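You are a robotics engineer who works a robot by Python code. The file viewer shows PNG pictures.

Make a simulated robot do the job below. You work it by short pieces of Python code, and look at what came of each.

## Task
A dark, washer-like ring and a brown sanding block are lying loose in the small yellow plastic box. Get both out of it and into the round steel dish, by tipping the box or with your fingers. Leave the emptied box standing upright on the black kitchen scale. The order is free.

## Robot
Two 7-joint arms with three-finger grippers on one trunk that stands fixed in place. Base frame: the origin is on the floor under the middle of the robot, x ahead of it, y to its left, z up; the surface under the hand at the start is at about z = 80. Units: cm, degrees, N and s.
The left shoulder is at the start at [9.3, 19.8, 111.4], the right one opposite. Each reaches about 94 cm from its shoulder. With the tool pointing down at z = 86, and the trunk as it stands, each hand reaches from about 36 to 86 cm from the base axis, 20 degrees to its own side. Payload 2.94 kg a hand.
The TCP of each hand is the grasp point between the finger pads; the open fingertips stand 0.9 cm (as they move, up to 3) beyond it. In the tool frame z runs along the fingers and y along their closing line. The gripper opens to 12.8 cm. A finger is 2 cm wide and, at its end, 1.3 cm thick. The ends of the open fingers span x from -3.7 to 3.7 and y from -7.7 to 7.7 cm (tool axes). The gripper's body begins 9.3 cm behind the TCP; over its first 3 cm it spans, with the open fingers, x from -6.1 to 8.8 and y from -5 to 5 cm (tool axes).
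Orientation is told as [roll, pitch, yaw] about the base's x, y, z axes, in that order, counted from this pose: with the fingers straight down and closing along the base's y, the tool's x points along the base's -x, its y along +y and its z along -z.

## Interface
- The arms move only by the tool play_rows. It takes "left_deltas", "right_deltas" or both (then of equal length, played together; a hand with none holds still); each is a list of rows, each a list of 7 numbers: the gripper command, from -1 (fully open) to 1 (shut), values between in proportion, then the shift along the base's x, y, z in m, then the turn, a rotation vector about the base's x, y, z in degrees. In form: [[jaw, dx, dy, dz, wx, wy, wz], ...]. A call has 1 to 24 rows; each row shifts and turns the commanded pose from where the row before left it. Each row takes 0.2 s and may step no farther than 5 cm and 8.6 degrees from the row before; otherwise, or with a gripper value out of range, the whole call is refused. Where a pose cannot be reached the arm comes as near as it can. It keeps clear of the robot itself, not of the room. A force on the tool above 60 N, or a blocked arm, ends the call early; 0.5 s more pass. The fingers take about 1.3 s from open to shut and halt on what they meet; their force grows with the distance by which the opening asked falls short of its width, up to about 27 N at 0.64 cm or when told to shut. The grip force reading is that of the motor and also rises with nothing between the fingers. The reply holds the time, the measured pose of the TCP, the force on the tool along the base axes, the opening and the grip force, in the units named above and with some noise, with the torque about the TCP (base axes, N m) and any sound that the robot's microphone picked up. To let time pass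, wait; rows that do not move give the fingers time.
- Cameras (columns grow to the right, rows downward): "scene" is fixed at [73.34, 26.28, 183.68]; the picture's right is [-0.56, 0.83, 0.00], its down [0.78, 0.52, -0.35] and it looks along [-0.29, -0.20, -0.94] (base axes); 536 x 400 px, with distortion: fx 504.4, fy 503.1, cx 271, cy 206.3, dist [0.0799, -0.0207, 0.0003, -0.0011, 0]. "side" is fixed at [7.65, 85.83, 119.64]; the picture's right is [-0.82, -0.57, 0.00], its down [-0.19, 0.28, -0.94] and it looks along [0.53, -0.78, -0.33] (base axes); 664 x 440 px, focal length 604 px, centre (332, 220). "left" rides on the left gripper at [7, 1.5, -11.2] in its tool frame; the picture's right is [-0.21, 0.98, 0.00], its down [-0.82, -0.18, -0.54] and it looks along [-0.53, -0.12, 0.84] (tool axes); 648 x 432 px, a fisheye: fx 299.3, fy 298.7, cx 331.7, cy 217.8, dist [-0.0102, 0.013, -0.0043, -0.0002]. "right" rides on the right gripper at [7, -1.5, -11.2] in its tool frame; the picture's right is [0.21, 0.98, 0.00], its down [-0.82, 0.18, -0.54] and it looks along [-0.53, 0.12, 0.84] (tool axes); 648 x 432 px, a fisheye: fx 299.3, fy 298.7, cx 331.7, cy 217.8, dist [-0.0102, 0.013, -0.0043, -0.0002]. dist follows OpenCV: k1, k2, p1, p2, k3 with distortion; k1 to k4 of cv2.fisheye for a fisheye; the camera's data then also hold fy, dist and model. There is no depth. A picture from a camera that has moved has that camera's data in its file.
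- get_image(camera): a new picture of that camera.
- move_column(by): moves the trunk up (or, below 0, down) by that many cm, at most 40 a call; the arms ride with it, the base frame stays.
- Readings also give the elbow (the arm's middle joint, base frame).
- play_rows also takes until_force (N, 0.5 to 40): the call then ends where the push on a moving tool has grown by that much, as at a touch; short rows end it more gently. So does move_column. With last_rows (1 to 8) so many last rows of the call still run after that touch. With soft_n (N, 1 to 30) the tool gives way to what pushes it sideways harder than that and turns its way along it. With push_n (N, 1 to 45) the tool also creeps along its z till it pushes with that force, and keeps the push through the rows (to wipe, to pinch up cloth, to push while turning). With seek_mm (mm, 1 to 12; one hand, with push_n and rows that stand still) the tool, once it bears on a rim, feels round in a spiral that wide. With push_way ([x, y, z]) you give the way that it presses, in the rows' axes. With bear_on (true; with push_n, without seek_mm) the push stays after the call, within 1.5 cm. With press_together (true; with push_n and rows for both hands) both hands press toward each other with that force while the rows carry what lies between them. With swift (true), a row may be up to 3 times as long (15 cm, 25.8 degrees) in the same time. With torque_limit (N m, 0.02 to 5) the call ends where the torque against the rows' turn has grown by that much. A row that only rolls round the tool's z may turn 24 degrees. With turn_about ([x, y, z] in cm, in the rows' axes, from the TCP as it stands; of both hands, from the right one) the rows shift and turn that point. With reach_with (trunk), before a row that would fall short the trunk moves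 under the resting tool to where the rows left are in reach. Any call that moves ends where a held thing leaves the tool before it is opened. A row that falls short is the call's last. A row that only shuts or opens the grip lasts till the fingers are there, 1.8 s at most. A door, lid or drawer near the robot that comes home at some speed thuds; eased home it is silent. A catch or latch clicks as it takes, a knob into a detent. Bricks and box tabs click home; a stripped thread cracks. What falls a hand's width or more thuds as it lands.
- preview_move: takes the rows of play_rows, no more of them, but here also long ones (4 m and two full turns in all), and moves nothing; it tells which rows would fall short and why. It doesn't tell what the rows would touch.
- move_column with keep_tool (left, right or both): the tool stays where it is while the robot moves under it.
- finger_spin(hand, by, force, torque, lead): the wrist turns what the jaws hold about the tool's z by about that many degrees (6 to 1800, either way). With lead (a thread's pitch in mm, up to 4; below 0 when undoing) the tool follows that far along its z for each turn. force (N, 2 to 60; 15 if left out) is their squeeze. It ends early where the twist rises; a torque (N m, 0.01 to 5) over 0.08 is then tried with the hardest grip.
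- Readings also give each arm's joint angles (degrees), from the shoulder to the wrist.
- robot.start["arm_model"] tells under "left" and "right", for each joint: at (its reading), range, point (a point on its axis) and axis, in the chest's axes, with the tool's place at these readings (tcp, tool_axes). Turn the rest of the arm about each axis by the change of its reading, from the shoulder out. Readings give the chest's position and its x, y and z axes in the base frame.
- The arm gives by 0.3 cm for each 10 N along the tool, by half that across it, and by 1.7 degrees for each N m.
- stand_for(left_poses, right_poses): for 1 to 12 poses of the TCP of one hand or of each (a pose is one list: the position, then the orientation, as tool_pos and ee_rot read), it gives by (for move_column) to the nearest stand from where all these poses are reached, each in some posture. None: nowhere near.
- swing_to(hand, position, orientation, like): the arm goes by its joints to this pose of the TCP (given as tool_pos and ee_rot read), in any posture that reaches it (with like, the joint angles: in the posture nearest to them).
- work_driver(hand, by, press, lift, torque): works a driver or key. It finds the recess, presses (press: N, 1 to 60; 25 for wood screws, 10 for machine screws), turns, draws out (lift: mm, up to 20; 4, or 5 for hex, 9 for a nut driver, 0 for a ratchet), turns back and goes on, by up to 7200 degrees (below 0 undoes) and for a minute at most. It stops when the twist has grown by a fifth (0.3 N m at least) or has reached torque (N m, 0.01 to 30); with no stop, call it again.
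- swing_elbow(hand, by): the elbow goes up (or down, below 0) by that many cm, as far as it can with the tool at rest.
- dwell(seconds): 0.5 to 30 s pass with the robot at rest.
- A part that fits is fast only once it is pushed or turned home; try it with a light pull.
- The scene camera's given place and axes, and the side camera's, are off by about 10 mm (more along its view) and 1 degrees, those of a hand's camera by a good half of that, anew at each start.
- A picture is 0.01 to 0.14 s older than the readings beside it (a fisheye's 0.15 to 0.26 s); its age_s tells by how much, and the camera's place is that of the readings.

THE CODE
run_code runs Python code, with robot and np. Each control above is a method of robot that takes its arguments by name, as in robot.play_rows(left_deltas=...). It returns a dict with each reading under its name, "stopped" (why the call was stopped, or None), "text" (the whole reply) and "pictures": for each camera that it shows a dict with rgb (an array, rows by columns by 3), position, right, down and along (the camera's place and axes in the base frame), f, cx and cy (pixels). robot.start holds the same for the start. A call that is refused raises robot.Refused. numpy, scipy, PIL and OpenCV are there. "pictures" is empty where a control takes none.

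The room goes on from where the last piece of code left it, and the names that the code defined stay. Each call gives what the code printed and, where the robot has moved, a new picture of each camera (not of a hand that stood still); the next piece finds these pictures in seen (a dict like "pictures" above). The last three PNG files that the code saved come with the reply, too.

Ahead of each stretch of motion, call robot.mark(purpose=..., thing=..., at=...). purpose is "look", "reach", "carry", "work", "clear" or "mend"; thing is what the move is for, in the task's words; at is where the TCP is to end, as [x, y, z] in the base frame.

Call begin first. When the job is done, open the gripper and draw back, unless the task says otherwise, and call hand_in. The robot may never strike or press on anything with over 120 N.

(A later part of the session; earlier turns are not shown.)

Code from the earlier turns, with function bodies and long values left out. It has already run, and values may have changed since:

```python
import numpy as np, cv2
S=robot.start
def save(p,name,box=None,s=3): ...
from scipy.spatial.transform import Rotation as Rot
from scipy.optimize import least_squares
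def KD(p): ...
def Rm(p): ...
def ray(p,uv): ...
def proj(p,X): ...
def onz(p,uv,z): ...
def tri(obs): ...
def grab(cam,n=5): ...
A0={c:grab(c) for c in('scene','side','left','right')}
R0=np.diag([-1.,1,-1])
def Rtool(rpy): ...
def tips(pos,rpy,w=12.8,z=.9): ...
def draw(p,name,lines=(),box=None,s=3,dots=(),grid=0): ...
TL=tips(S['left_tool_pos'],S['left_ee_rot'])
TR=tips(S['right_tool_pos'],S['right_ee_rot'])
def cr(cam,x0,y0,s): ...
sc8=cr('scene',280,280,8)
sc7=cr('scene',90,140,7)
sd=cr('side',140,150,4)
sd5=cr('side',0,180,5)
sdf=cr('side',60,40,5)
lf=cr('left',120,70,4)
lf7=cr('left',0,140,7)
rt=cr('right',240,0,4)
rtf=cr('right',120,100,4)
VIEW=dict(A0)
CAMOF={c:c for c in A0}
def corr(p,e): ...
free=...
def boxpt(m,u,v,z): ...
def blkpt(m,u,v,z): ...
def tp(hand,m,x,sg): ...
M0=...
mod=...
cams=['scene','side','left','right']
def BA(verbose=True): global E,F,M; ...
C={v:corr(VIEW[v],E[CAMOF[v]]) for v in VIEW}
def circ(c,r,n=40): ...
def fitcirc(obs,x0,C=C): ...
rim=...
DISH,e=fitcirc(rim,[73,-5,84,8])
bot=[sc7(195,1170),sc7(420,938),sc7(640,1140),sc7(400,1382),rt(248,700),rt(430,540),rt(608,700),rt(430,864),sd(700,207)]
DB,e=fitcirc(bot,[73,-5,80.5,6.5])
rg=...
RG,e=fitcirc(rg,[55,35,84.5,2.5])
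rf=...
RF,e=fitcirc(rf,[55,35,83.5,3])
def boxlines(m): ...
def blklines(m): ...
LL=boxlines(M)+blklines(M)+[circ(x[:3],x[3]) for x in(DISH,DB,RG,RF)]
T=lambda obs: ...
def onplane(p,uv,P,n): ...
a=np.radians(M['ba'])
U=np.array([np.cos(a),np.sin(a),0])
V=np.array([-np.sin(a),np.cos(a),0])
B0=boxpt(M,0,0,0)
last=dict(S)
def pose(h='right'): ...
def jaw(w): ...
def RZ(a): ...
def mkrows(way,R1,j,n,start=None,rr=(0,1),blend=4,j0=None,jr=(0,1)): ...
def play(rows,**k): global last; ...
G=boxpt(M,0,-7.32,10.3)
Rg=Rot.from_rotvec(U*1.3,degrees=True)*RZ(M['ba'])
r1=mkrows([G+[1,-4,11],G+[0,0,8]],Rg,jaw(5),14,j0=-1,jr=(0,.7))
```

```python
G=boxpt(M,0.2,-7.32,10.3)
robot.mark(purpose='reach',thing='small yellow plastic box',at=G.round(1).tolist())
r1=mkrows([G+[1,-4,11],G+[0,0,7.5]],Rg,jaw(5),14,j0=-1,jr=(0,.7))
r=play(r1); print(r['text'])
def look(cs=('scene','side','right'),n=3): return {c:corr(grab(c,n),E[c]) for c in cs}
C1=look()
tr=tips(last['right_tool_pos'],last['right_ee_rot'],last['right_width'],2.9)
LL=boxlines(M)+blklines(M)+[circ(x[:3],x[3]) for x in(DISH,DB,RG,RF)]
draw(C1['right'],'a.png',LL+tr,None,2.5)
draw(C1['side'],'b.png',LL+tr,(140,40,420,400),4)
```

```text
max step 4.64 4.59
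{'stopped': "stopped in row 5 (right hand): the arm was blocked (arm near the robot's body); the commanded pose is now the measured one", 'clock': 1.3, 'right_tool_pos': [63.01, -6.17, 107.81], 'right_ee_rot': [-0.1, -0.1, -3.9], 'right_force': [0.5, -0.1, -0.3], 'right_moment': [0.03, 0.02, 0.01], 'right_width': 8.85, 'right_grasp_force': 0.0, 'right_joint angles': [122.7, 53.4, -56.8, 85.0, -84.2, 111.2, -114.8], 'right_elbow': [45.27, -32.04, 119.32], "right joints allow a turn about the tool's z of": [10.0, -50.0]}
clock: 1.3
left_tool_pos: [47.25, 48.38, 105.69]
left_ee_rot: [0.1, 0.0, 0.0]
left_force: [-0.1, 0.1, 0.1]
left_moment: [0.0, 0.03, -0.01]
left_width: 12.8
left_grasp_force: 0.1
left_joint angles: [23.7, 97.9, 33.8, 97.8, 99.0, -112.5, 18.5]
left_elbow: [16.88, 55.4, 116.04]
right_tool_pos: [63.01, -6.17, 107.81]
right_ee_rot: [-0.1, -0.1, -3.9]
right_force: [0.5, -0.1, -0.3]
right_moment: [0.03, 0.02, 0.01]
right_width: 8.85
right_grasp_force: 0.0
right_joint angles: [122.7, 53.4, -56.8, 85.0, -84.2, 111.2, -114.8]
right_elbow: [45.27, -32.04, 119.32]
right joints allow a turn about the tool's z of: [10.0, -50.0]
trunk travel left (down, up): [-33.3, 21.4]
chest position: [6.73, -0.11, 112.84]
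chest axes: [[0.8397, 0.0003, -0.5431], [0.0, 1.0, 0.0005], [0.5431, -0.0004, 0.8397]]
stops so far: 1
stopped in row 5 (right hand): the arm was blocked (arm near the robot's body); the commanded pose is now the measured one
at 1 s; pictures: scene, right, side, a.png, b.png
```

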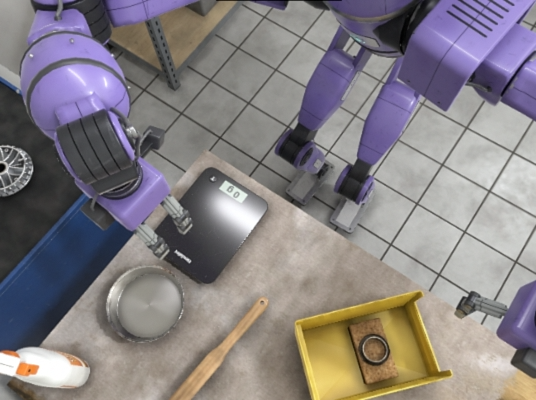

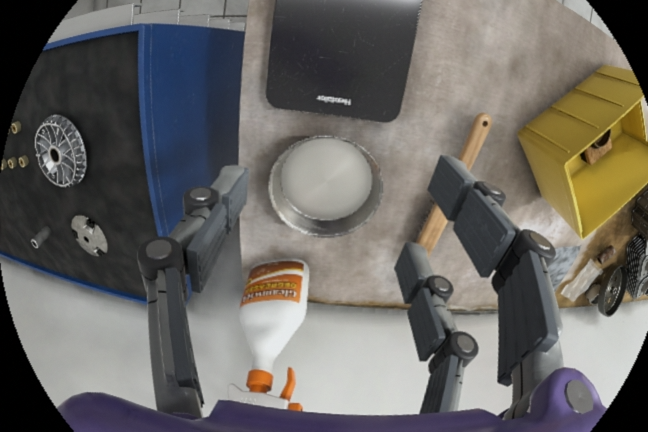

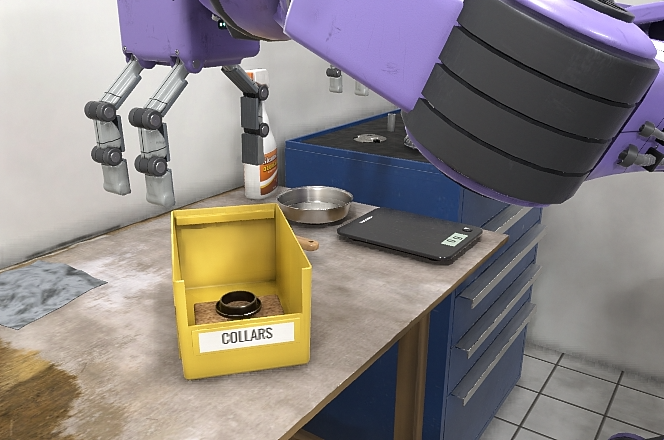

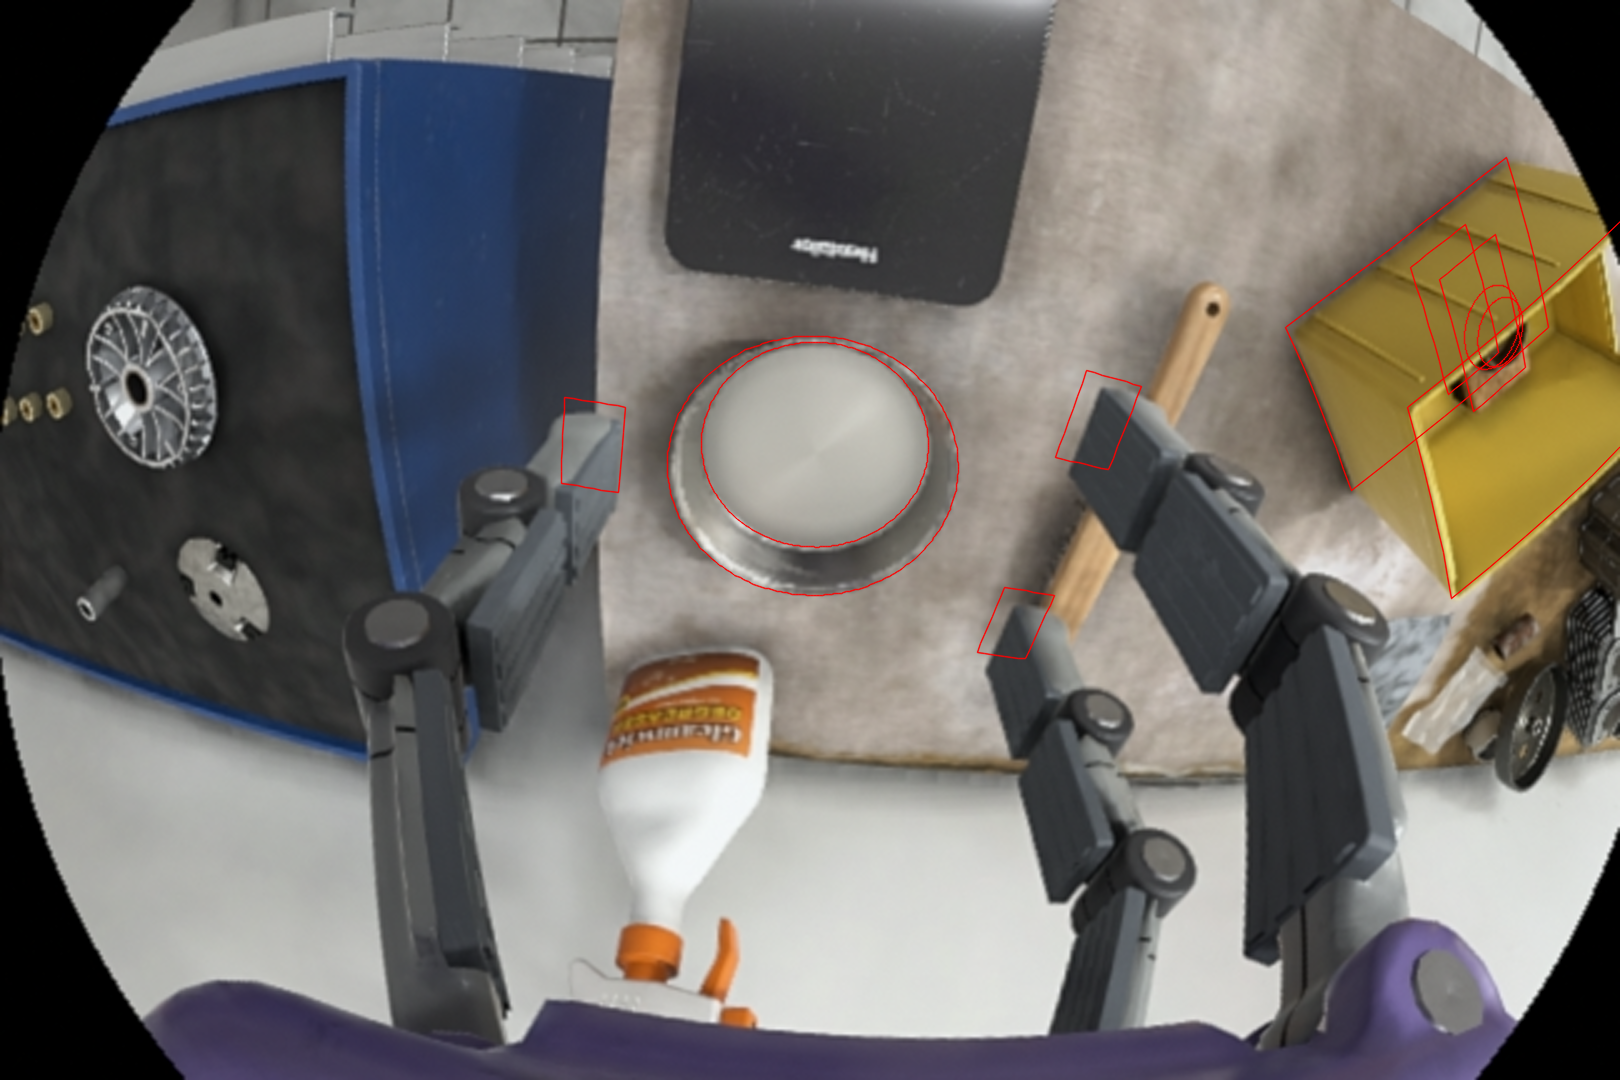

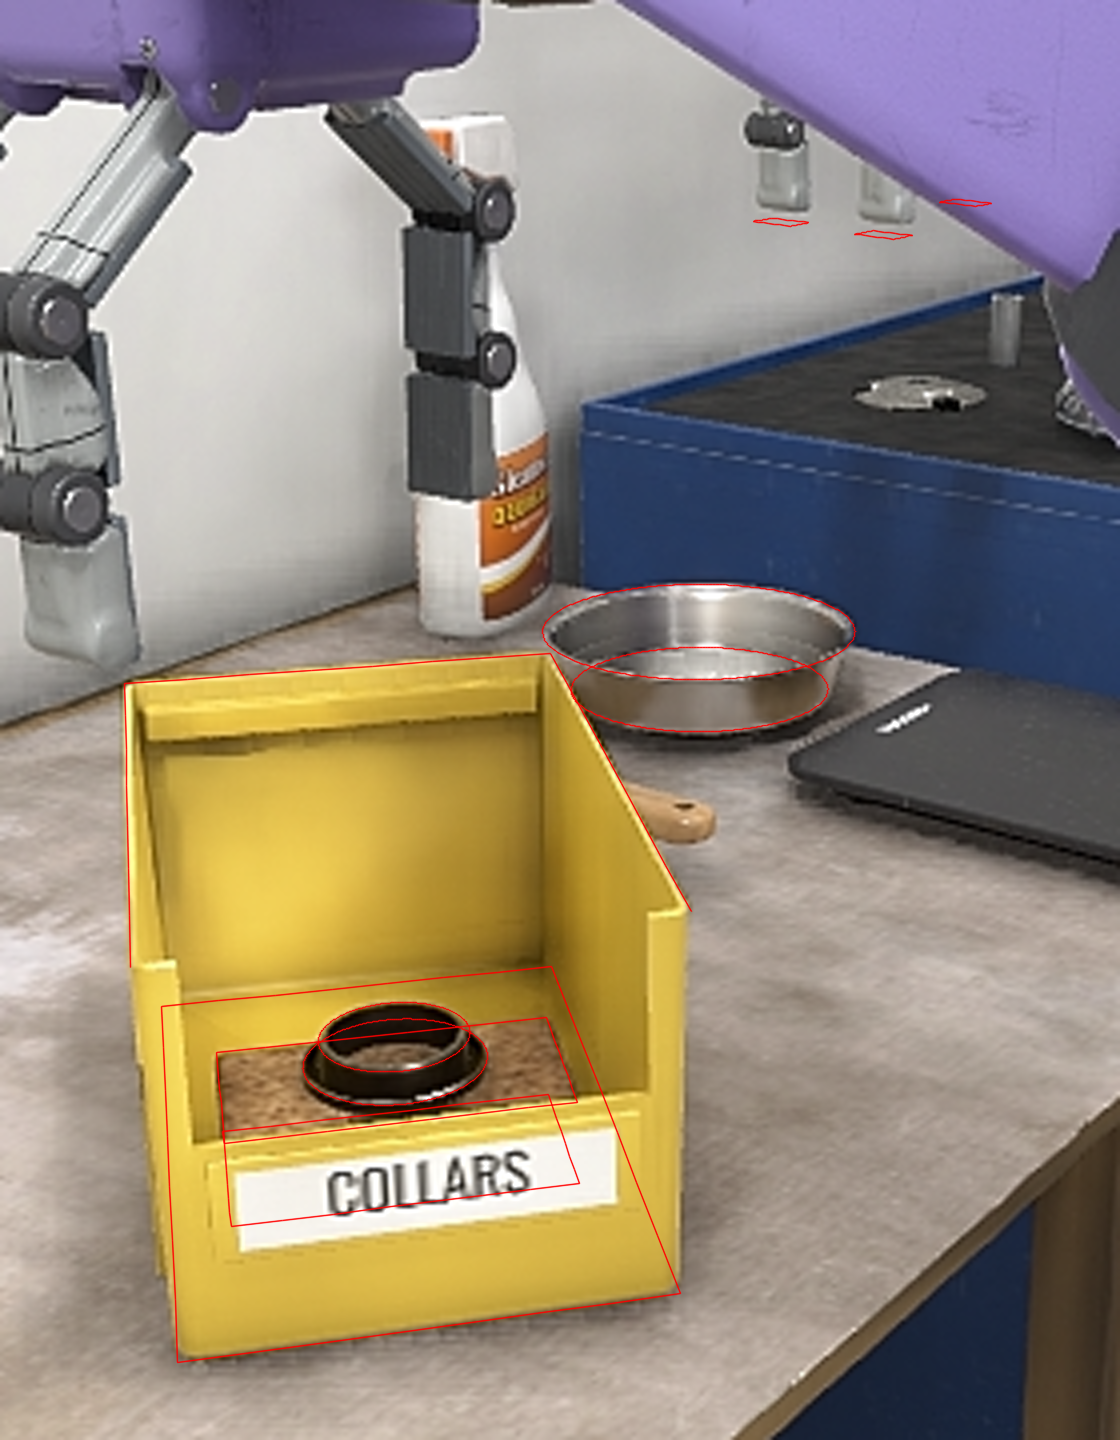

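```python
def pv(rows,h='right'):
    r=robot.preview_move(**{h+'_deltas':rows});print(r['text']);return r
r=pv(mkrows([G+[1,-4,11],G+[0,0,7.5]],Rg,jaw(5),14))
print({k:v for k,v in r.items() if k not in('pictures',)})
pv(mkrows([[61,-4,99],G+[0,0,7.5]],Rg,jaw(5),16))
pv(mkrows([G+[1,-4,11],G+[0,0,7.5]],Rg,jaw(5),24))
AM=S['arm_model']
def fk(h,q,rd=None):
    rd=rd or last;m=AM[h];R=np.eye(3);t=np.zeros(3);P=[]
    for i in range(7):
        p=np.array(m['point'][i]);P.append(R@p+t)
        Ri=Rot.from_rotvec(np.array(m['axis'][i])*np.radians(q[i]-m['at'][i])).as_matrix()
        t=t+R@(p-Ri@p);R=R@Ri
    P.append(R@np.array(m['tcp'])+t)
    Cx=np.array(rd['chest axes']).T
    return np.array(P)@Cx.T+rd['chest position'],Cx@R@np.array(m['tool_axes']).T
print(fk('right',last['right_joint angles']))
def ik(h,p,R,q0,w=1e-3):
    lo,hi=np.array(AM[h]['range']).T
    def res(q):
        P,Rt=fk(h,q);return np.r_[P[-1]-p,Rot.from_matrix(Rt@(R.as_matrix()@R0).T).as_rotvec(degrees=True)*.5,w*(q-q0)]
    s=least_squares(res,np.clip(q0,lo+.01,hi-.01),bounds=(lo,hi));return s.x,np.linalg.norm(s.fun[:6])
q=np.array(last['right_joint angles']);p,R=pose()
for row in mkrows([G+[1,-4,11],G+[0,0,7.5]],Rg,jaw(5),14):
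    p=p+np.array(row[1:4])*100;R=Rot.from_rotvec(row[4:],degrees=True)*R
    q,e=ik('right',p,R,q);print(p,q.round(0),round(e,2),fk('right',q)[0][3])
```

```text
max step 4.24 4.16
every row is in reach
{'stopped': None, 'text': 'every row is in reach', 'every row is in reach': ''}
max step 4.09 3.65
every row is in reach
max step 2.48 2.44
every row is in reach
(array([[  8.41, -12.67, 111.75],
       [ 11.66, -18.99, 113.43],
       [ 21.38, -23.75, 114.81],
       [ 45.25, -32.16, 119.15],
       [ 52.73, -24.94, 123.34],
       [ 62.92,  -6.24, 131.59],
       [ 62.93,  -6.24, 126.1 ],
       [ 62.96,  -6.27, 107.79]]), array([[-1.  ,  0.07,  0.  ],
       [ 0.07,  1.  , -0.  ],
       [-0.  , -0.  , -1.  ]]))
max step 4.24 4.16
[ 62.87  -5.72 107.71] [ 123.   53.  -57.   85.  -84.  111. -114.] 0.0 [ 45.4  -31.79 119.14]
[ 62.47  -4.4  107.43] [ 123.   52.  -57.   85.  -84.  111. -111.] 0.0 [ 45.69 -31.04 119.05]
[ 61.82  -2.28 106.98] [ 123.   49.  -58.   86.  -84.  110. -106.] 0.0 [ 46.14 -29.75 118.91]
[ 60.95   0.54 106.38] [ 124.   46.  -58.   86.  -84.  109. -100.] 0.0 [ 46.69 -27.91 118.74]
[ 59.92   3.92 105.66] [124.  43. -59.  86. -85. 108. -93.] 0.0 [ 47.24 -25.53 118.55]
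[ 58.76   7.69 104.86] [125.  38. -60.  85. -85. 107. -86.] 0.0 [ 47.68 -22.67 118.37]
[ 57.55  11.66 104.01] [126.  33. -61.  83. -86. 106. -79.] 0.0 [ 47.89 -19.47 118.21]
[ 56.33  15.63 103.17] [127.  28. -62.  80. -87. 104. -73.] 0.0 [ 47.8  -16.09 118.07]
[ 55.18  19.4  102.36] [129.  23. -63.  76. -88. 103. -67.] 0.0 [ 47.39 -12.75 117.96]
[ 54.16  22.75 101.51] [130.  18. -64.  72. -89. 102. -63.] 0.0 [ 46.75  -9.7  117.81]
[ 53.42  25.38 100.26] [130.  14. -65.  69. -90. 100. -60.] 0.0 [ 46.08  -7.3  117.36]
[52.94 27.19 98.97] [130.  11. -66.  66. -91.  99. -58.] 0.0 [ 45.54  -5.65 116.81]
[52.68 28.23 98.07] [130.  10. -66.  65. -91.  98. -56.] 0.0 [ 45.18  -4.69 116.41]
[52.59 28.58 97.76] [130.   9. -67.  64. -91.  98. -56.] 0.0 [ 45.05  -4.36 116.27]
at 1 s; pictures: scene, side
```

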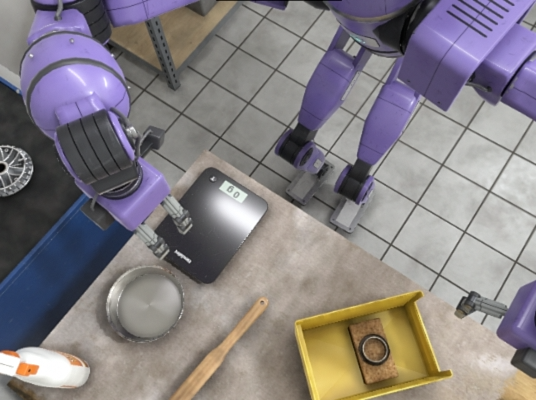

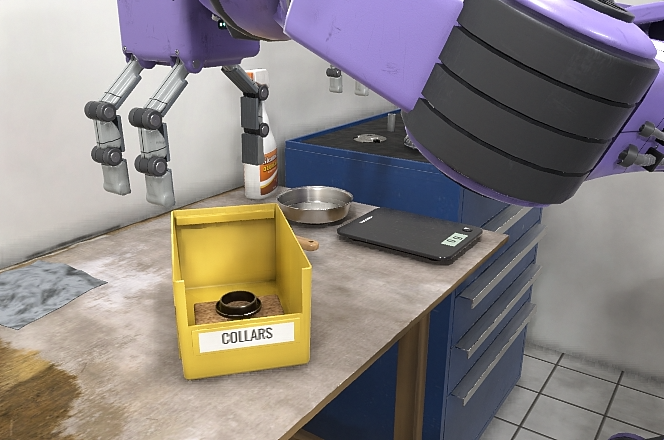

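```python
print('turn here');pv([[.2,0,0,0,0,0,-4]]*24)
print('turn other way');pv([[.2,0,0,0,0,0,4]]*16)
print('lower 5 then turn');pv([[.2,0,0,-.05,0,0,0]]+[[.2,0,0,0,0,0,-4]]*23)
print('lower 10 then turn');pv([[.2,0,0,-.10,0,0,0]]+[[.2,0,0,0,0,0,-4]]*23)
print('fine steps on old path');pv([[.2,-.0015,.005,-.001,0,0,-.5]]*24)
print('sideways');pv([[.2,0,.01,0,0,0,0]]*24)
draw(C1['scene'],'a.png',(),(0,0,260,280),5)
```

```text
turn here
every row is in reach
turn other way
right hand would fall short: row 16 (row 16: joint 6, 7 at its end (1 is at the shoulder); short by 0.2 cm and 4.0 degrees; another posture of the arm reaches the last pose; with reach_with the robot looks for a place from which the rows are in reach)
lower 5 then turn
every row is in reach
lower 10 then turn
every row is in reach
fine steps on old path
every row is in reach
sideways
right hand would fall short: row 10, 11, 12, 13, 14, 15, 16, 17, 18, 19, 20, 21, 22, 23, 24 (row 10: the arm would meet the robot's body; short by 0.7 cm and 0.0 degrees; the last pose is in reach with the trunk moved by 5.0 cm; with reach_with the robot looks for a place from which the rows are in reach)
at 1 s; pictures: scene, side, a.png
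```

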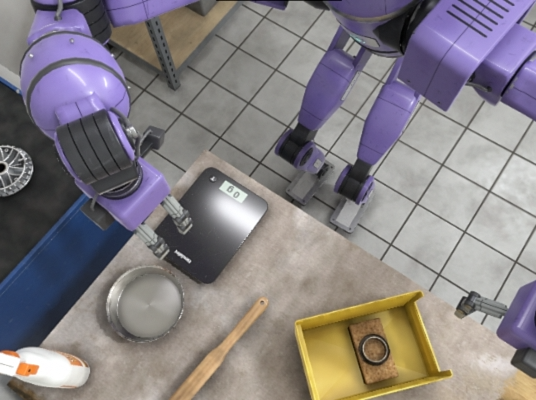

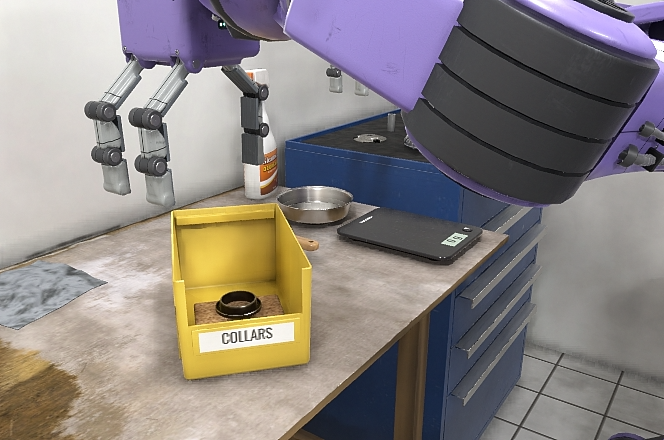

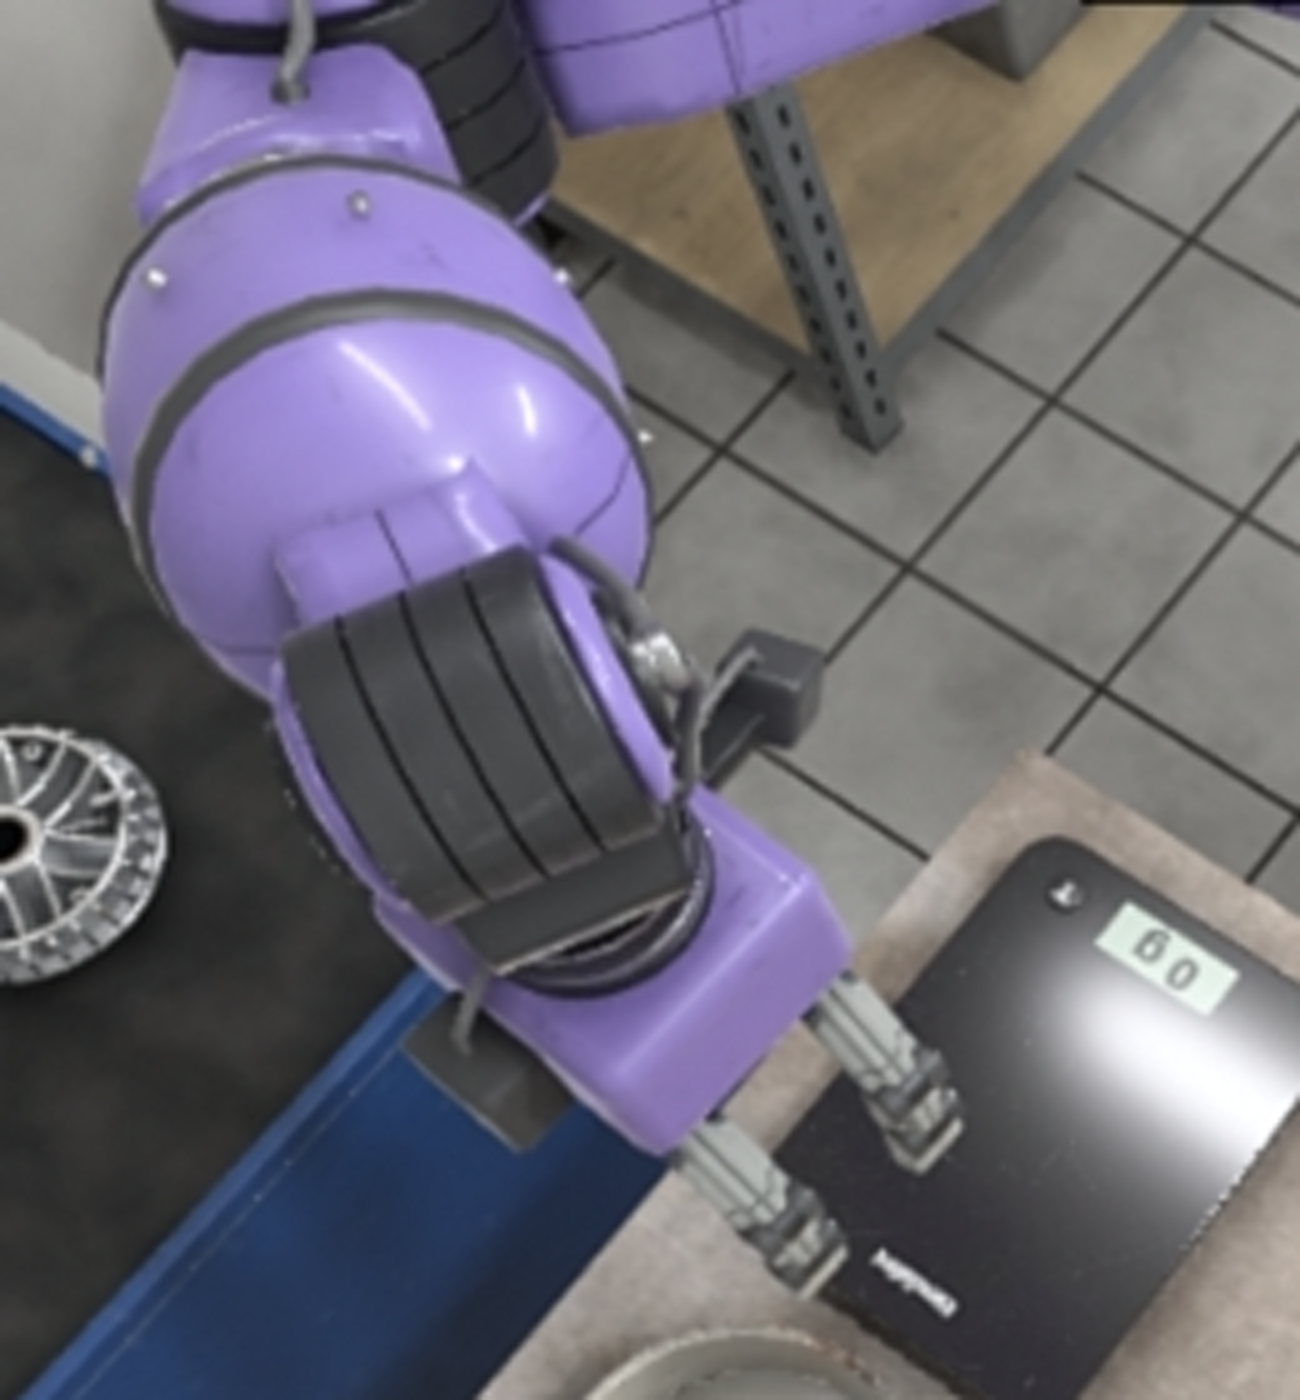

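```python
for dz in(-2,-4,-6,-9):
    for dx in(0,-9):
        print(dz,dx,end=': ');pv([[.2,0,0,dz/100,0,0,0],[.2,dx/100,0,0,0,0,0]]+[[.2,0,.012,0,0,0,0]]*22)
rows=mkrows([[62,-5,99],G+[0,0,7.5]],Rg,jaw(5),18,rr=(.2,1),blend=6,j0=jaw(8.85),jr=(0,.6))
pv(rows)
q=np.array(last['right_joint angles']);p,R=pose()
for row in rows:
    p=p+np.array(row[1:4])*100;R=Rot.from_rotvec(row[4:],degrees=True)*R
    q,e=ik('right',p,R,q);print(p,q.round(0),round(e,2),fk('right',q)[0][3])
```

```text
-2 0: right hand would fall short: row 16, 17, 18, 19, 20, 21, 22, 23, 24 (row 16: the arm would meet the robot's body; short by 0.9 cm and 0.0 degrees; the last pose is in reach with the trunk moved by 5.0 cm; with reach_with the robot looks for a place from which the rows are in reach)
-2 -9: right hand would fall short: row 20, 21, 22, 23, 24 (row 20: the arm would meet the robot's body; short by 1.2 cm and 0.0 degrees; the last pose is in reach with the trunk moved by 5.0 cm; with reach_with the robot looks for a place from which the rows are in reach)
-4 0: right hand would fall short: row 21, 22, 23, 24 (row 21: the arm would meet the robot's body; short by 1.2 cm and 0.0 degrees; the last pose is in reach with the trunk moved by 5.0 cm; with reach_with the robot looks for a place from which the rows are in reach)
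-4 -9: every row is in reach
-6 0: right hand would fall short: row 23 (row 23: the arm would meet the robot's body; short by 1.4 cm and 0.0 degrees; another posture of the arm reaches the last pose; with reach_with the robot looks for a place from which the rows are in reach)
-6 -9: every row is in reach
-9 0: right hand would fall short: row 24 (row 24: the arm would meet the robot's body; short by 1.1 cm and 0.0 degrees; another posture of the arm reaches the last pose; with reach_with the robot looks for a place from which the rows are in reach)
-9 -9: every row is in reach
max step 3.65 4.06
every row is in reach
[ 62.97  -6.13 107.5 ] [ 122.   53.  -57.   85.  -84.  111. -115.] 0.0 [ 45.3  -32.1  119.01]
[ 62.87  -6.   106.56] [ 122.   53.  -57.   86.  -85.  110. -114.] 0.0 [ 45.31 -32.26 118.52]
[ 62.69  -5.8  105.03] [ 120.   53.  -57.   88.  -85.  109. -113.] 0.0 [ 45.33 -32.5  117.73]
[ 62.41  -5.35 103.01] [ 118.   53.  -58.   89.  -86.  107. -112.] 0.0 [ 45.38 -32.65 116.69]
[ 61.89  -4.11 100.8 ] [ 117.   52.  -59.   91.  -87.  105. -111.] 0.0 [ 45.64 -32.25 115.57]
[61.11 -1.72 99.23] [ 116.   50.  -60.   92.  -88.  104. -105.] 0.0 [ 46.19 -30.85 114.76]
[60.2   1.42 98.76] [117.  46. -60.  91. -89. 104. -98.] 0.0 [ 46.89 -28.6  114.54]
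[59.25  4.83 98.64] [118.  42. -61.  90. -89. 103. -91.] 0.0 [ 47.51 -25.93 114.54]
[58.26  8.35 98.51] [120.  37. -62.  88. -90. 103. -85.] 0.0 [ 47.95 -23.03 114.59]
[57.28 11.86 98.38] [121.  33. -63.  86. -90. 102. -78.] 0.0 [ 48.16 -19.99 114.68]
[56.32 15.27 98.25] [122.  28. -63.  83. -91. 102. -73.] 0.0 [ 48.11 -16.95 114.81]
[55.43 18.47 98.13] [124.  24. -64.  79. -91. 101. -68.] 0.0 [ 47.82 -14.01 114.98]
[54.62 21.36 98.03] [125.  20. -64.  76. -92. 101. -64.] 0.0 [ 47.34 -11.3  115.16]
[53.92 23.85 97.93] [126.  16. -65.  72. -92. 100. -61.] 0.0 [ 46.74  -8.91 115.35]
[53.35 25.87 97.86] [127.  13. -65.  69. -93. 100. -59.] 0.0 [ 46.11  -6.95 115.51]
[52.93 27.36 97.8 ] [128.  11. -65.  66. -93.  99. -57.] 0.0 [ 45.56  -5.49 115.65]
[52.68 28.28 97.77] [129.   9. -65.  65. -93.  99. -56.] 0.0 [ 45.18  -4.58 115.73]
[52.59 28.58 97.76] [129.   9. -65.  64. -93.  99. -56.] 0.0 [ 45.04  -4.28 115.76]
at 1 s; pictures: scene, side
```

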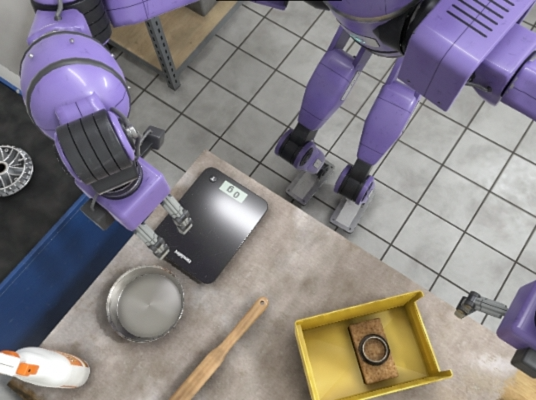

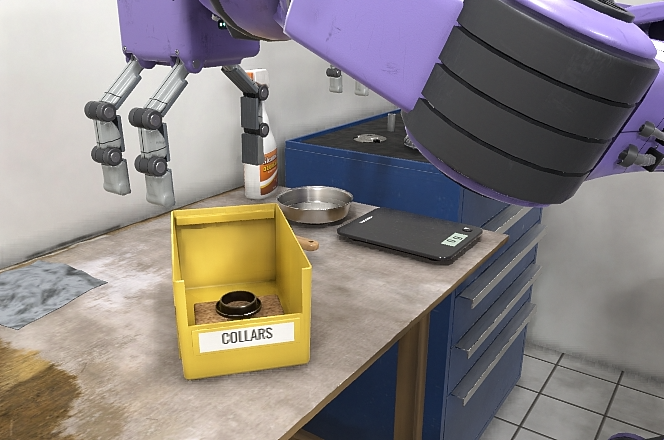

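```python
def lin(P,yaws,j=.2):
    p,R=pose();y=R.as_euler('xyz',degrees=True)[2];rows=[]
    for q,w in zip(P,yaws):
        q=np.array(q,float);rows.append([j,*((q-p)/100).tolist(),0,0,float(w-y)]);p=q;y=w
    return rows
for tgt,yw in(([58,8,98],-15),([55,18,98],-30),([52.6,28.6,97.8],-41.3),([54,-4,98],0),([73,-5,98],0)):
    print(tgt,'up:',end=' ');pv(lin([[61,-5,99],tgt],[-4,yw])+[[.2,0,0,.01,0,0,0]]*16)
print('left:',end=' ');pv(lin([[61,-5,99],[52.6,28.6,97.8]],[-4,-41.3])+[[.2,0,.01,0,0,0,0]]*16)
print('fwd:',end=' ');pv(lin([[61,-5,99],[52.6,28.6,97.8]],[-4,-41.3])+[[.2,.01,0,0,0,0,0]]*16)
print('left low:',end=' ');pv(lin([[61,-5,99],[52.6,28.6,90.3]],[-4,-41.3])+[[.2,0,.01,0,0,0,0]]*16)
print('sideways turned:',end=' ');pv([[.2,0,0,0,0,0,-40]]+[[.2,0,.01,0,0,0,0]]*23)
print(robot.stand_for(right_poses=[[52.6,28.6,97.8,0,0,-41.3],[52.6,28.6,90.3,0,0,-41.3],[73.4,-5.4,84.5,0,0,0],[54,-4,101,0,0,0]])['text'])
```

```text
[58, 8, 98] up: right hand would fall short: row 12, 13, 14, 15, 16, 17, 18 (row 12: the arm would meet the robot's body; short by 0.9 cm and 0.0 degrees; the last pose is in reach with the trunk moved by -10.0 cm; with reach_with the robot looks for a place from which the rows are in reach)
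[55, 18, 98] up: right hand would fall short: row 9, 10, 11, 12, 13, 14, 15, 16, 17, 18 (row 9: the arm would meet the robot's body; short by 0.5 cm and 0.0 degrees; the last pose is in reach with the trunk moved by 10.0 cm; with reach_with the robot looks for a place from which the rows are in reach)
[52.6, 28.6, 97.8] up: right hand would fall short: row 4, 6, 7, 8, 9, 10, 11, 12, 13, 14, 15, 16, 17, 18 (row 4: the arm would meet the robot's body; short by 0.9 cm and 0.0 degrees; the last pose is in reach with the trunk moved by 15.0 cm; with reach_with the robot looks for a place from which the rows are in reach)
[54, -4, 98] up: right hand would fall short: row 15, 16, 17, 18 (row 15: the arm would meet the robot's body; short by 1.0 cm and 0.0 degrees; the last pose is in reach with the trunk moved by 5.0 cm; with reach_with the robot looks for a place from which the rows are in reach)
[73, -5, 98] up: right hand would fall short: row 9, 12, 13, 14, 15, 16, 17, 18 (row 9: the arm would meet the robot's body; short by 1.0 cm and 0.0 degrees; the last pose is in reach with the trunk moved by 10.0 cm; with reach_with the robot looks for a place from which the rows are in reach)
left: right hand would fall short: row 4, 5, 6, 7, 8, 9, 10, 11, 12, 13, 14, 15, 16, 17, 18 (row 4: the arm would meet the robot's body; short by 0.9 cm and 0.0 degrees; no clear posture reaches the last pose from here; with reach_with the robot looks for a place from which the rows are in reach)
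fwd: right hand would fall short: row 7, 8, 9, 10, 11, 12, 13, 14, 15, 16, 17, 18 (row 7: the arm would meet the robot's body; short by 0.9 cm and 0.0 degrees; no clear posture reaches the last pose from here; it does with the tool turned by [23.0, -20.0, 0.0] degrees about the base axes; with reach_with the robot looks for a place from which the rows are in reach)
left low: right hand would fall short: row 6, 7, 8, 9, 10, 11, 12, 13, 14, 15, 16, 17, 18 (row 6: the arm would meet the robot's body; short by 0.5 cm and 0.0 degrees; no clear posture reaches the last pose from here; with reach_with the robot looks for a place from which the rows are in reach)
sideways turned: right hand would fall short: row 10, 11, 12, 13, 14, 15, 16, 17, 18, 19, 20, 21, 22, 23, 24 (row 10: the arm would meet the robot's body; short by 0.3 cm and 0.0 degrees; the last pose is in reach with the trunk moved by 5.0 cm; with reach_with the robot looks for a place from which the rows are in reach)
by: None
at 1 s; pictures: scene, side
```

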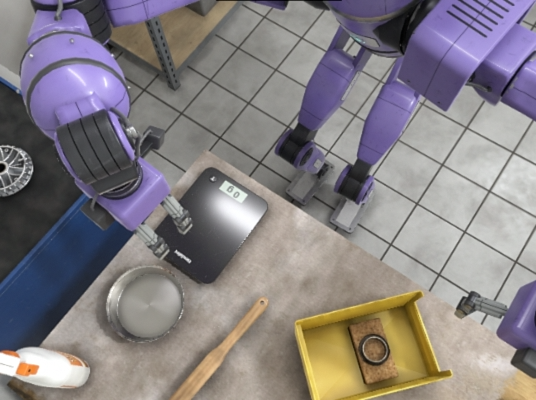

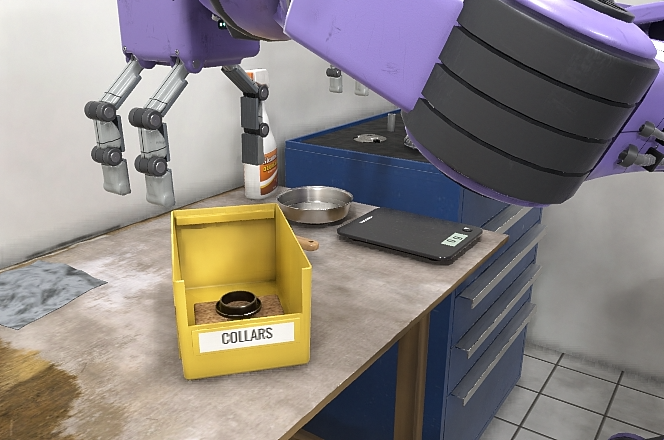

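```python
rl=mkrows([G+[-1,4,10.5],G+[0,0,7.5]],Rg,jaw(5),14,start=pose('left'),j0=-1,jr=(0,.7))
rr=mkrows([[63,-22,104.5]],RZ(0),jaw(8.85),14)
print(robot.preview_move(left_deltas=rl,right_deltas=rr)['text'])
def summ(rows): A=np.array(rows);return [rows[-1][0],*A[:,1:].sum(0).tolist()]
def both(l,r): 
    n=max(len(l),len(r));z=lambda a:a+[[a[-1][0],0,0,0,0,0,0]]*(n-len(a))
    print(robot.preview_move(left_deltas=z(l),right_deltas=z(r))['text'])
car=[[.2,0,0,-.075,0,0,0],[1,0,0,.07,0,0,0]]+[[1,(46.9-G[0])/400,(-6-G[1])/400,0,0,0,-48.7/4]]*4
both([summ(rl)]+car+[[1,0,0,-.052,0,0,0]]+[[0,0,0,.02,0,0,0]]*10,[summ(rr)])
both([summ(rl)]+[[0,0,0,.01,0,0,0]]*16,[summ(rr)])
q=np.array(last['left_joint angles']);p,R=pose('left')
for row in rl+car:
    p=p+np.array(row[1:4])*100;R=Rot.from_rotvec(row[4:],degrees=True)*R
    q,e=ik('left',p,R,q);print(p,q.round(0),round(e,2),fk('left',q)[0][3])
```

```text
max step 2.46 4.6
max step 1.8 0.43
every row is in reach
left hand would fall short: row 6, 7, 8, 9, 10, 11, 12, 13, 14, 15, 16, 17, 18 (row 6: joint 2 at its end (1 is at the shoulder); short by 5.5 cm and 7.0 degrees; the last pose is in reach with the trunk moved by 20.0 cm; with reach_with the robot looks for a place from which the rows are in reach)
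every row is in reach
[ 47.32  48.12 105.61] [  24.   98.   33.   98.   99. -112.   18.] 0.0 [ 17.06  55.06 116.21]
[ 47.53  47.37 105.37] [  24.   99.   32.   99.  100. -111.   18.] 0.0 [ 17.17  54.98 116.58]
[ 47.86  46.15 104.99] [  24.  100.   31.  100.  101. -109.   17.] 0.0 [ 17.35  54.83 117.29]
[ 48.31  44.53 104.49] [  24.  102.   28.  102.  103. -106.   16.] 0.0 [ 17.6   54.55 118.5 ]
[ 48.84  42.6  103.88] [  24.  106.   25.  103.  106. -101.   14.] 0.0 [ 17.91  54.02 120.44]
[ 49.43  40.44 103.21] [ 22. 111.  23. 105. 109. -95.  11.] 0.0 [ 18.37  53.08 123.11]
[ 50.06  38.16 102.5 ] [ 18. 116.  23. 106. 113. -89.   8.] 0.0 [ 19.14  51.75 125.85]
[ 50.68  35.89 101.79] [ 13. 121.  24. 107. 115. -83.   5.] 0.0 [ 20.2   50.26 128.08]
[ 51.25  33.78 100.96] [  9. 125.  25. 108. 117. -79.   3.] 0.0 [ 21.39  48.83 129.7 ]
[ 51.73  31.96 100.04] [  6. 128.  27. 108. 118. -75.   0.] 0.0 [ 22.55  47.57 130.78]
[52.11 30.5  99.15] [  3. 130.  28. 109. 119. -73.  -2.] 0.0 [ 23.57  46.54 131.45]
[52.38 29.44 98.4 ] [  1. 132.  29. 109. 120. -71.  -3.] 0.0 [ 24.36  45.77 131.85]
[52.54 28.8  97.92] [ -0. 133.  30. 109. 120. -69.  -4.] 0.0 [ 24.86  45.29 132.05]
[52.59 28.58 97.76] [ -1. 133.  30. 109. 120. -69.  -4.] 0.0 [ 25.03  45.13 132.11]
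[52.59 28.58 90.26] [-11. 136.  29. 111. 116. -57.  -2.] 0.0 [ 27.71  44.04 130.97]
[52.59 28.58 97.26] [ -2. 133.  30. 109. 119. -68.  -4.] 0.0 [ 25.18  45.16 131.95]
[51.17 19.94 97.26] [ -5. 142.  37. 114. 122. -64.  -5.] 0.0 [ 28.    40.72 134.34]
[49.75 11.29 97.26] [-18. 147.  57. 115. 118. -67.  -3.] 0.0 [ 32.23  37.84 132.57]
[48.32  2.65 97.26] [-43. 147.  90. 117. 106. -77.  -0.] 3.53 [ 36.08  38.78 125.17]
[46.9  -6.   97.26] [-41. 147.  90. 122. 106. -69.  -8.] 9.61 [ 35.88  38.64 125.84]
at 1 s; pictures: scene, side
```

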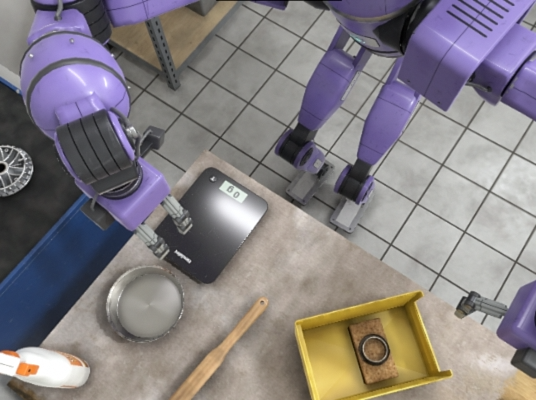

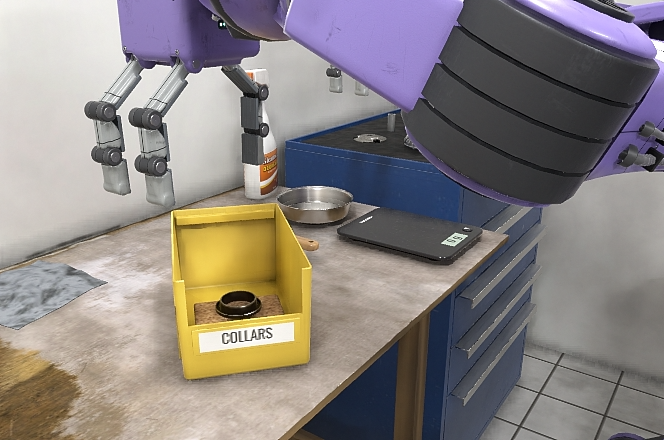

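```python
qL=np.array(last['left_joint angles'])
PG=G+[0,0,8]
for like in([70,85,-15,108,90,-102,0],[85,85,-30,108,90,-102,0],[100,85,-45,108,90,-102,0],[110,85,-60,108,90,-102,0]):
    q1,e=ik('left',PG,Rg,np.array(like,float));print(q1.round(0),e,'elbow',fk('left',q1)[0][3])
    for t in(.25,.5,.75,.9):
        P,Rt=fk('left',qL+(q1-qL)*t);print('   ',P[-1],Rot.from_matrix(Rt@R0).as_euler('xyz',degrees=True))
    q=q1;p=PG.copy();R=Rg
    for row in car:
        p=p+np.array(row[1:4])*100;R=Rot.from_rotvec(row[4:],degrees=True)*R
        q,e=ik('left',p,R,q);print('      ',p,q.round(0),round(e,2),fk('left',q)[0][3])
print(robot.stand_for(left_poses=[[52.6,28.6,97.8,0,0,-41.3],[52.6,28.6,90.3,0,0,-41.3],[46.9,-6,92,0,0,-90],[46.9,-6,100,0,0,-90]])['text'])
print(robot.stand_for(right_poses=[[73.4,-5.4,84.5,0,0,0],[54,-4,101,0,0,0],[54,-4,86,0,0,0],[70,-5,101,0,0,0]])['text'])
```

```text
[  77.   81.  -20.  114.   93. -111.    9.] 6.696407823055465e-05 elbow [ 29.98  50.42 109.86]
    [ 48.47  44.94 102.48] [-1.23  0.26 -7.88]
    [ 50.05  40.29 100.1 ] [ -1.81   0.16 -17.58]
    [51.57 34.66 98.69] [ -1.11  -0.14 -28.87]
    [52.26 31.03 98.32] [  0.12  -0.16 -36.22]
       [52.59 28.58 90.76] [  68.   80.  -23.  116.   86. -103.    8.] 0.0 [ 28.49  50.97 107.11]
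       [52.59 28.58 97.76] [  76.   81.  -21.  114.   92. -110.    9.] 0.0 [ 29.85  50.5  109.74]
       [51.17 19.94 97.76] [  85.   71.  -27.  120.   92. -115.   12.] 0.0 [ 35.38  46.2  107.54]
       [49.75 11.29 97.76] [  95.   61.  -36.  122.   92. -115.   13.] 0.0 [ 40.61  40.44 107.35]
       [48.32  2.65 97.76] [ 102.   49.  -43.  119.   91. -115.   12.] 0.0 [ 44.84  33.03 107.4 ]
       [46.9  -6.   97.76] [ 108.   37.  -48.  114.   88. -114.    7.] 0.0 [ 47.29  24.78 107.75]
[  83.   87.  -31.  115.   96. -104.    8.] 3.628631685571954e-05 elbow [ 28.99  51.07 113.42]
    [ 48.97  44.39 102.64] [-0.98 -0.11 -8.59]
    [ 50.68  39.54 100.4 ] [ -1.34  -0.36 -18.54]
    [51.98 34.07 98.96] [ -0.64  -0.51 -29.6 ]
    [52.44 30.74 98.46] [  0.38  -0.33 -36.57]
       [52.59 28.58 90.76] [ 75.  86. -33. 116.  90. -96.   8.] 0.0 [ 28.13  51.53 111.03]
       [52.59 28.58 97.76] [  82.   87.  -31.  115.   96. -104.    8.] 0.0 [ 28.9   51.12 113.3 ]
       [51.17 19.94 97.76] [  90.   76.  -35.  120.   95. -108.   11.] 0.0 [ 34.59  47.25 110.85]
       [49.75 11.29 97.76] [  97.   64.  -40.  122.   94. -111.   13.] 0.0 [ 40.32  41.21 109.29]
       [48.32  2.65 97.76] [ 104.   51.  -46.  119.   92. -112.   12.] 0.0 [ 44.79  33.59 108.69]
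       [46.9  -6.   97.76] [ 109.   38.  -51.  114.   89. -112.    7.] 0.0 [ 47.36  25.28 108.93]
[ 93.  92. -45. 115.  99. -98.   7.] 5.81775206472217e-05 elbow [ 28.1   51.24 117.07]
    [ 49.56  43.72 102.69] [-0.8  -0.42 -9.54]
    [ 51.41  38.57 100.55] [ -0.95  -0.78 -19.88]
    [52.47 33.31 99.12] [ -0.23  -0.79 -30.64]
    [52.65 30.37 98.55] [  0.61  -0.44 -37.09]
       [52.59 28.58 90.76] [ 86.  91. -49. 117.  93. -89.   8.] 0.0 [ 27.9   51.56 114.94]
       [52.59 28.58 97.76] [ 93.  92. -46. 115.  99. -97.   8.] 0.0 [ 28.06  51.27 116.94]
       [51.17 19.94 97.76] [  99.   81.  -47.  120.   98. -101.   11.] 0.0 [ 33.67  47.96 114.88]
       [49.75 11.29 97.76] [ 105.   69.  -50.  122.   97. -104.   12.] 0.0 [ 39.61  42.36 113.38]
       [48.32  2.65 97.76] [ 110.   55.  -54.  120.   95. -105.   11.] 0.0 [ 44.45  34.92 112.69]
       [46.9  -6.   97.76] [ 115.   42.  -58.  114.   93. -105.    7.] 0.0 [ 47.36  26.55 112.68]
[105.  95. -60. 115. 101. -93.   7.] 6.525153470140802e-05 elbow [ 27.58  51.09 119.52]
    [ 50.03  43.17 102.62] [ -0.77  -0.58 -10.34]
    [ 51.98  37.76 100.51] [ -0.78  -0.98 -21.03]
    [52.85 32.67 99.13] [ -0.01  -0.88 -31.56]
    [52.82 30.06 98.56] [  0.74  -0.46 -37.54]
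       [52.59 28.58 90.76] [ 98.  93. -64. 117.  95. -85.   8.] 0.0 [ 27.84  51.31 117.54]
       [52.59 28.58 97.76] [104.  95. -60. 116. 101. -93.   7.] 0.0 [ 27.57  51.12 119.4 ]
       [51.17 19.94 97.76] [108.  85. -60. 121. 100. -95.  10.] 0.0 [ 32.95  48.1  118.12]
       [49.75 11.29 97.76] [113.  72. -61. 122.  99. -97.  11.] 0.0 [ 38.88  42.87 117.1 ]
       [48.32  2.65 97.76] [117.  59. -63. 120.  98. -98.  11.] 0.0 [ 43.89  35.68 116.57]
       [46.9  -6.   97.76] [121.  45. -65. 114.  97. -98.   6.] 0.0 [ 47.04  27.35 116.46]
by: 20.0
by: 0.0
at 1 s; pictures: scene, side
```

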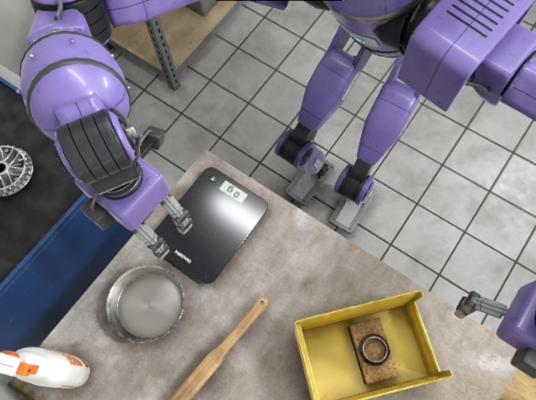

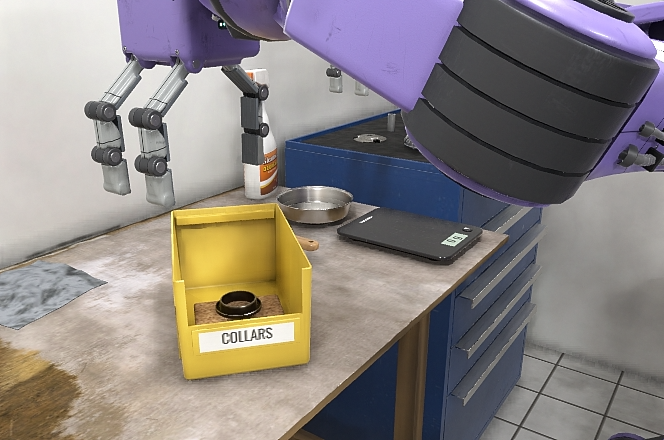

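```python
print(robot.stand_for(right_poses=[[46.9,6,92,0,0,0],[46.9,6,100,0,0,0],[46.9,6,104,0,0,0],[52.6,-28.6,90.3,0,0,41]])['text'])
print(robot.stand_for(left_poses=[[46.9,-6,92,0,0,-90],[46.9,-6,100,0,0,-90]],right_poses=[[63,-24,104,0,0,0]]*2)['text'])
print(robot.stand_for(left_poses=[[52.6,28.6,97.8,0,0,-41.3],[52.6,28.6,90.3,0,0,-41.3]])['text'])
pv(lin([[58,-5,99],[46.9,6,97]],[-4,0])+[[.2,0,0,.01,0,0,0]]*16)
```

```text
by: 0.0
by: 20.0
by: 0.0
right hand would fall short: row 14, 15, 16, 17, 18 (row 14: the arm would meet the robot's body; short by 0.9 cm and 0.0 degrees; the last pose is in reach with the trunk moved by 5.0 cm; with reach_with the robot looks for a place from which the rows are in reach)
at 1 s; pictures: scene, side
```

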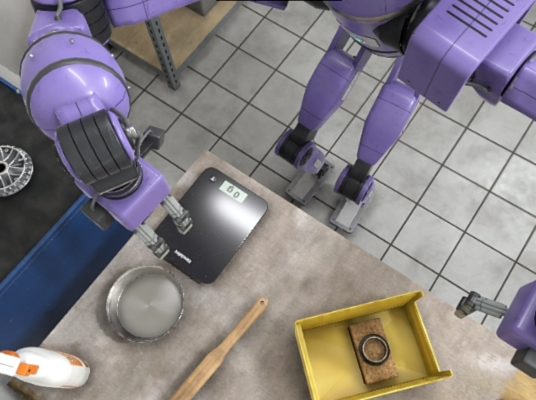

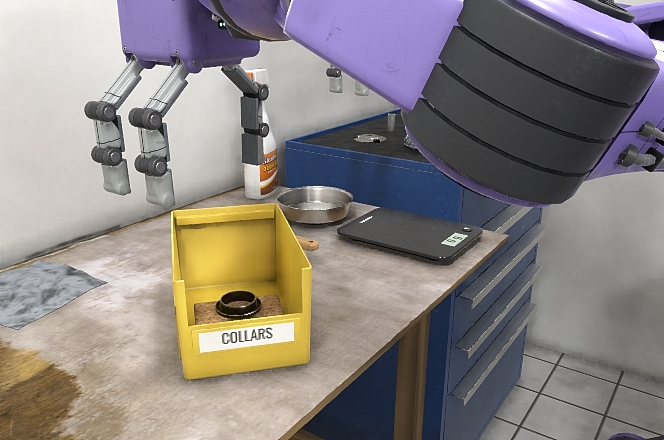

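```python
def show(r,hs=('left','right')):
    global last
    last=r;print({a:r[a] for a in r if a not in('text','pictures','chest axes','chest position','trunk travel left (down, up)') and not any(a.startswith(h) for h in('left','right') if h not in hs)});return r
robot.mark(purpose='reach',thing='small yellow plastic box',at=G.round(1).tolist())
r=show(robot.swing_to(hand='left',position=PG.round(2).tolist(),orientation=[1.3,0,-41.3],like=[93,92,-45,115,99,-98,7]))
C2=look(('scene','side','left'))
tl=tips(last['left_tool_pos'],last['left_ee_rot'],last['left_width'],.9)
draw(C2['left'],'a.png',LL+tl,None,2.5)
draw(C2['side'],'b.png',LL+tl,(140,40,420,400),4)
rr=mkrows([[63,-23,104.5]],RZ(0),jaw(8.85),10)
both([[.2,0,0,-.08,0,0,0]]+car[1:]+[[1,0,0,-.052,0,0,0]]+[[0,0,0,.02,0,0,0]]*10,[summ(rr)])
```

```text
{'stopped': "stopped (right hand): the arm was blocked (arm near the robot's body); the commanded pose is now the measured one", 'clock': 2.9, 'left_tool_pos': [49.47, 44.3, 102.89], 'left_ee_rot': [-0.6, -0.3, -8.7], 'left_force': [1.1, 0.1, -0.3], 'left_moment': [-0.02, -0.05, 0.01], 'left_width': 12.8, 'left_grasp_force': 0.1, 'left_joint angles': [40.2, 96.1, 15.7, 101.9, 98.6, -109.9, 16.2], 'left_elbow': [19.43, 54.49, 114.45], 'right_tool_pos': [63.02, -6.15, 107.84], 'right_ee_rot': [-0.2, -0.2, -3.7], 'right_force': [-0.2, 0.5, 0.4], 'right_moment': [0.0, 0.02, -0.01], 'right_width': 8.85, 'right_grasp_force': 0.2, 'right_joint angles': [122.9, 53.3, -56.8, 84.9, -84.2, 111.3, -114.8], 'right_elbow': [45.27, -32.04, 119.32], 'stops so far': 2, 'stopped (right hand)': "the arm was blocked (arm near the robot's body); the commanded pose is now the measured one"}
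max step 2.65 0.57
every row is in reach
at 3 s; pictures: scene, left, side, a.png, b.png
```

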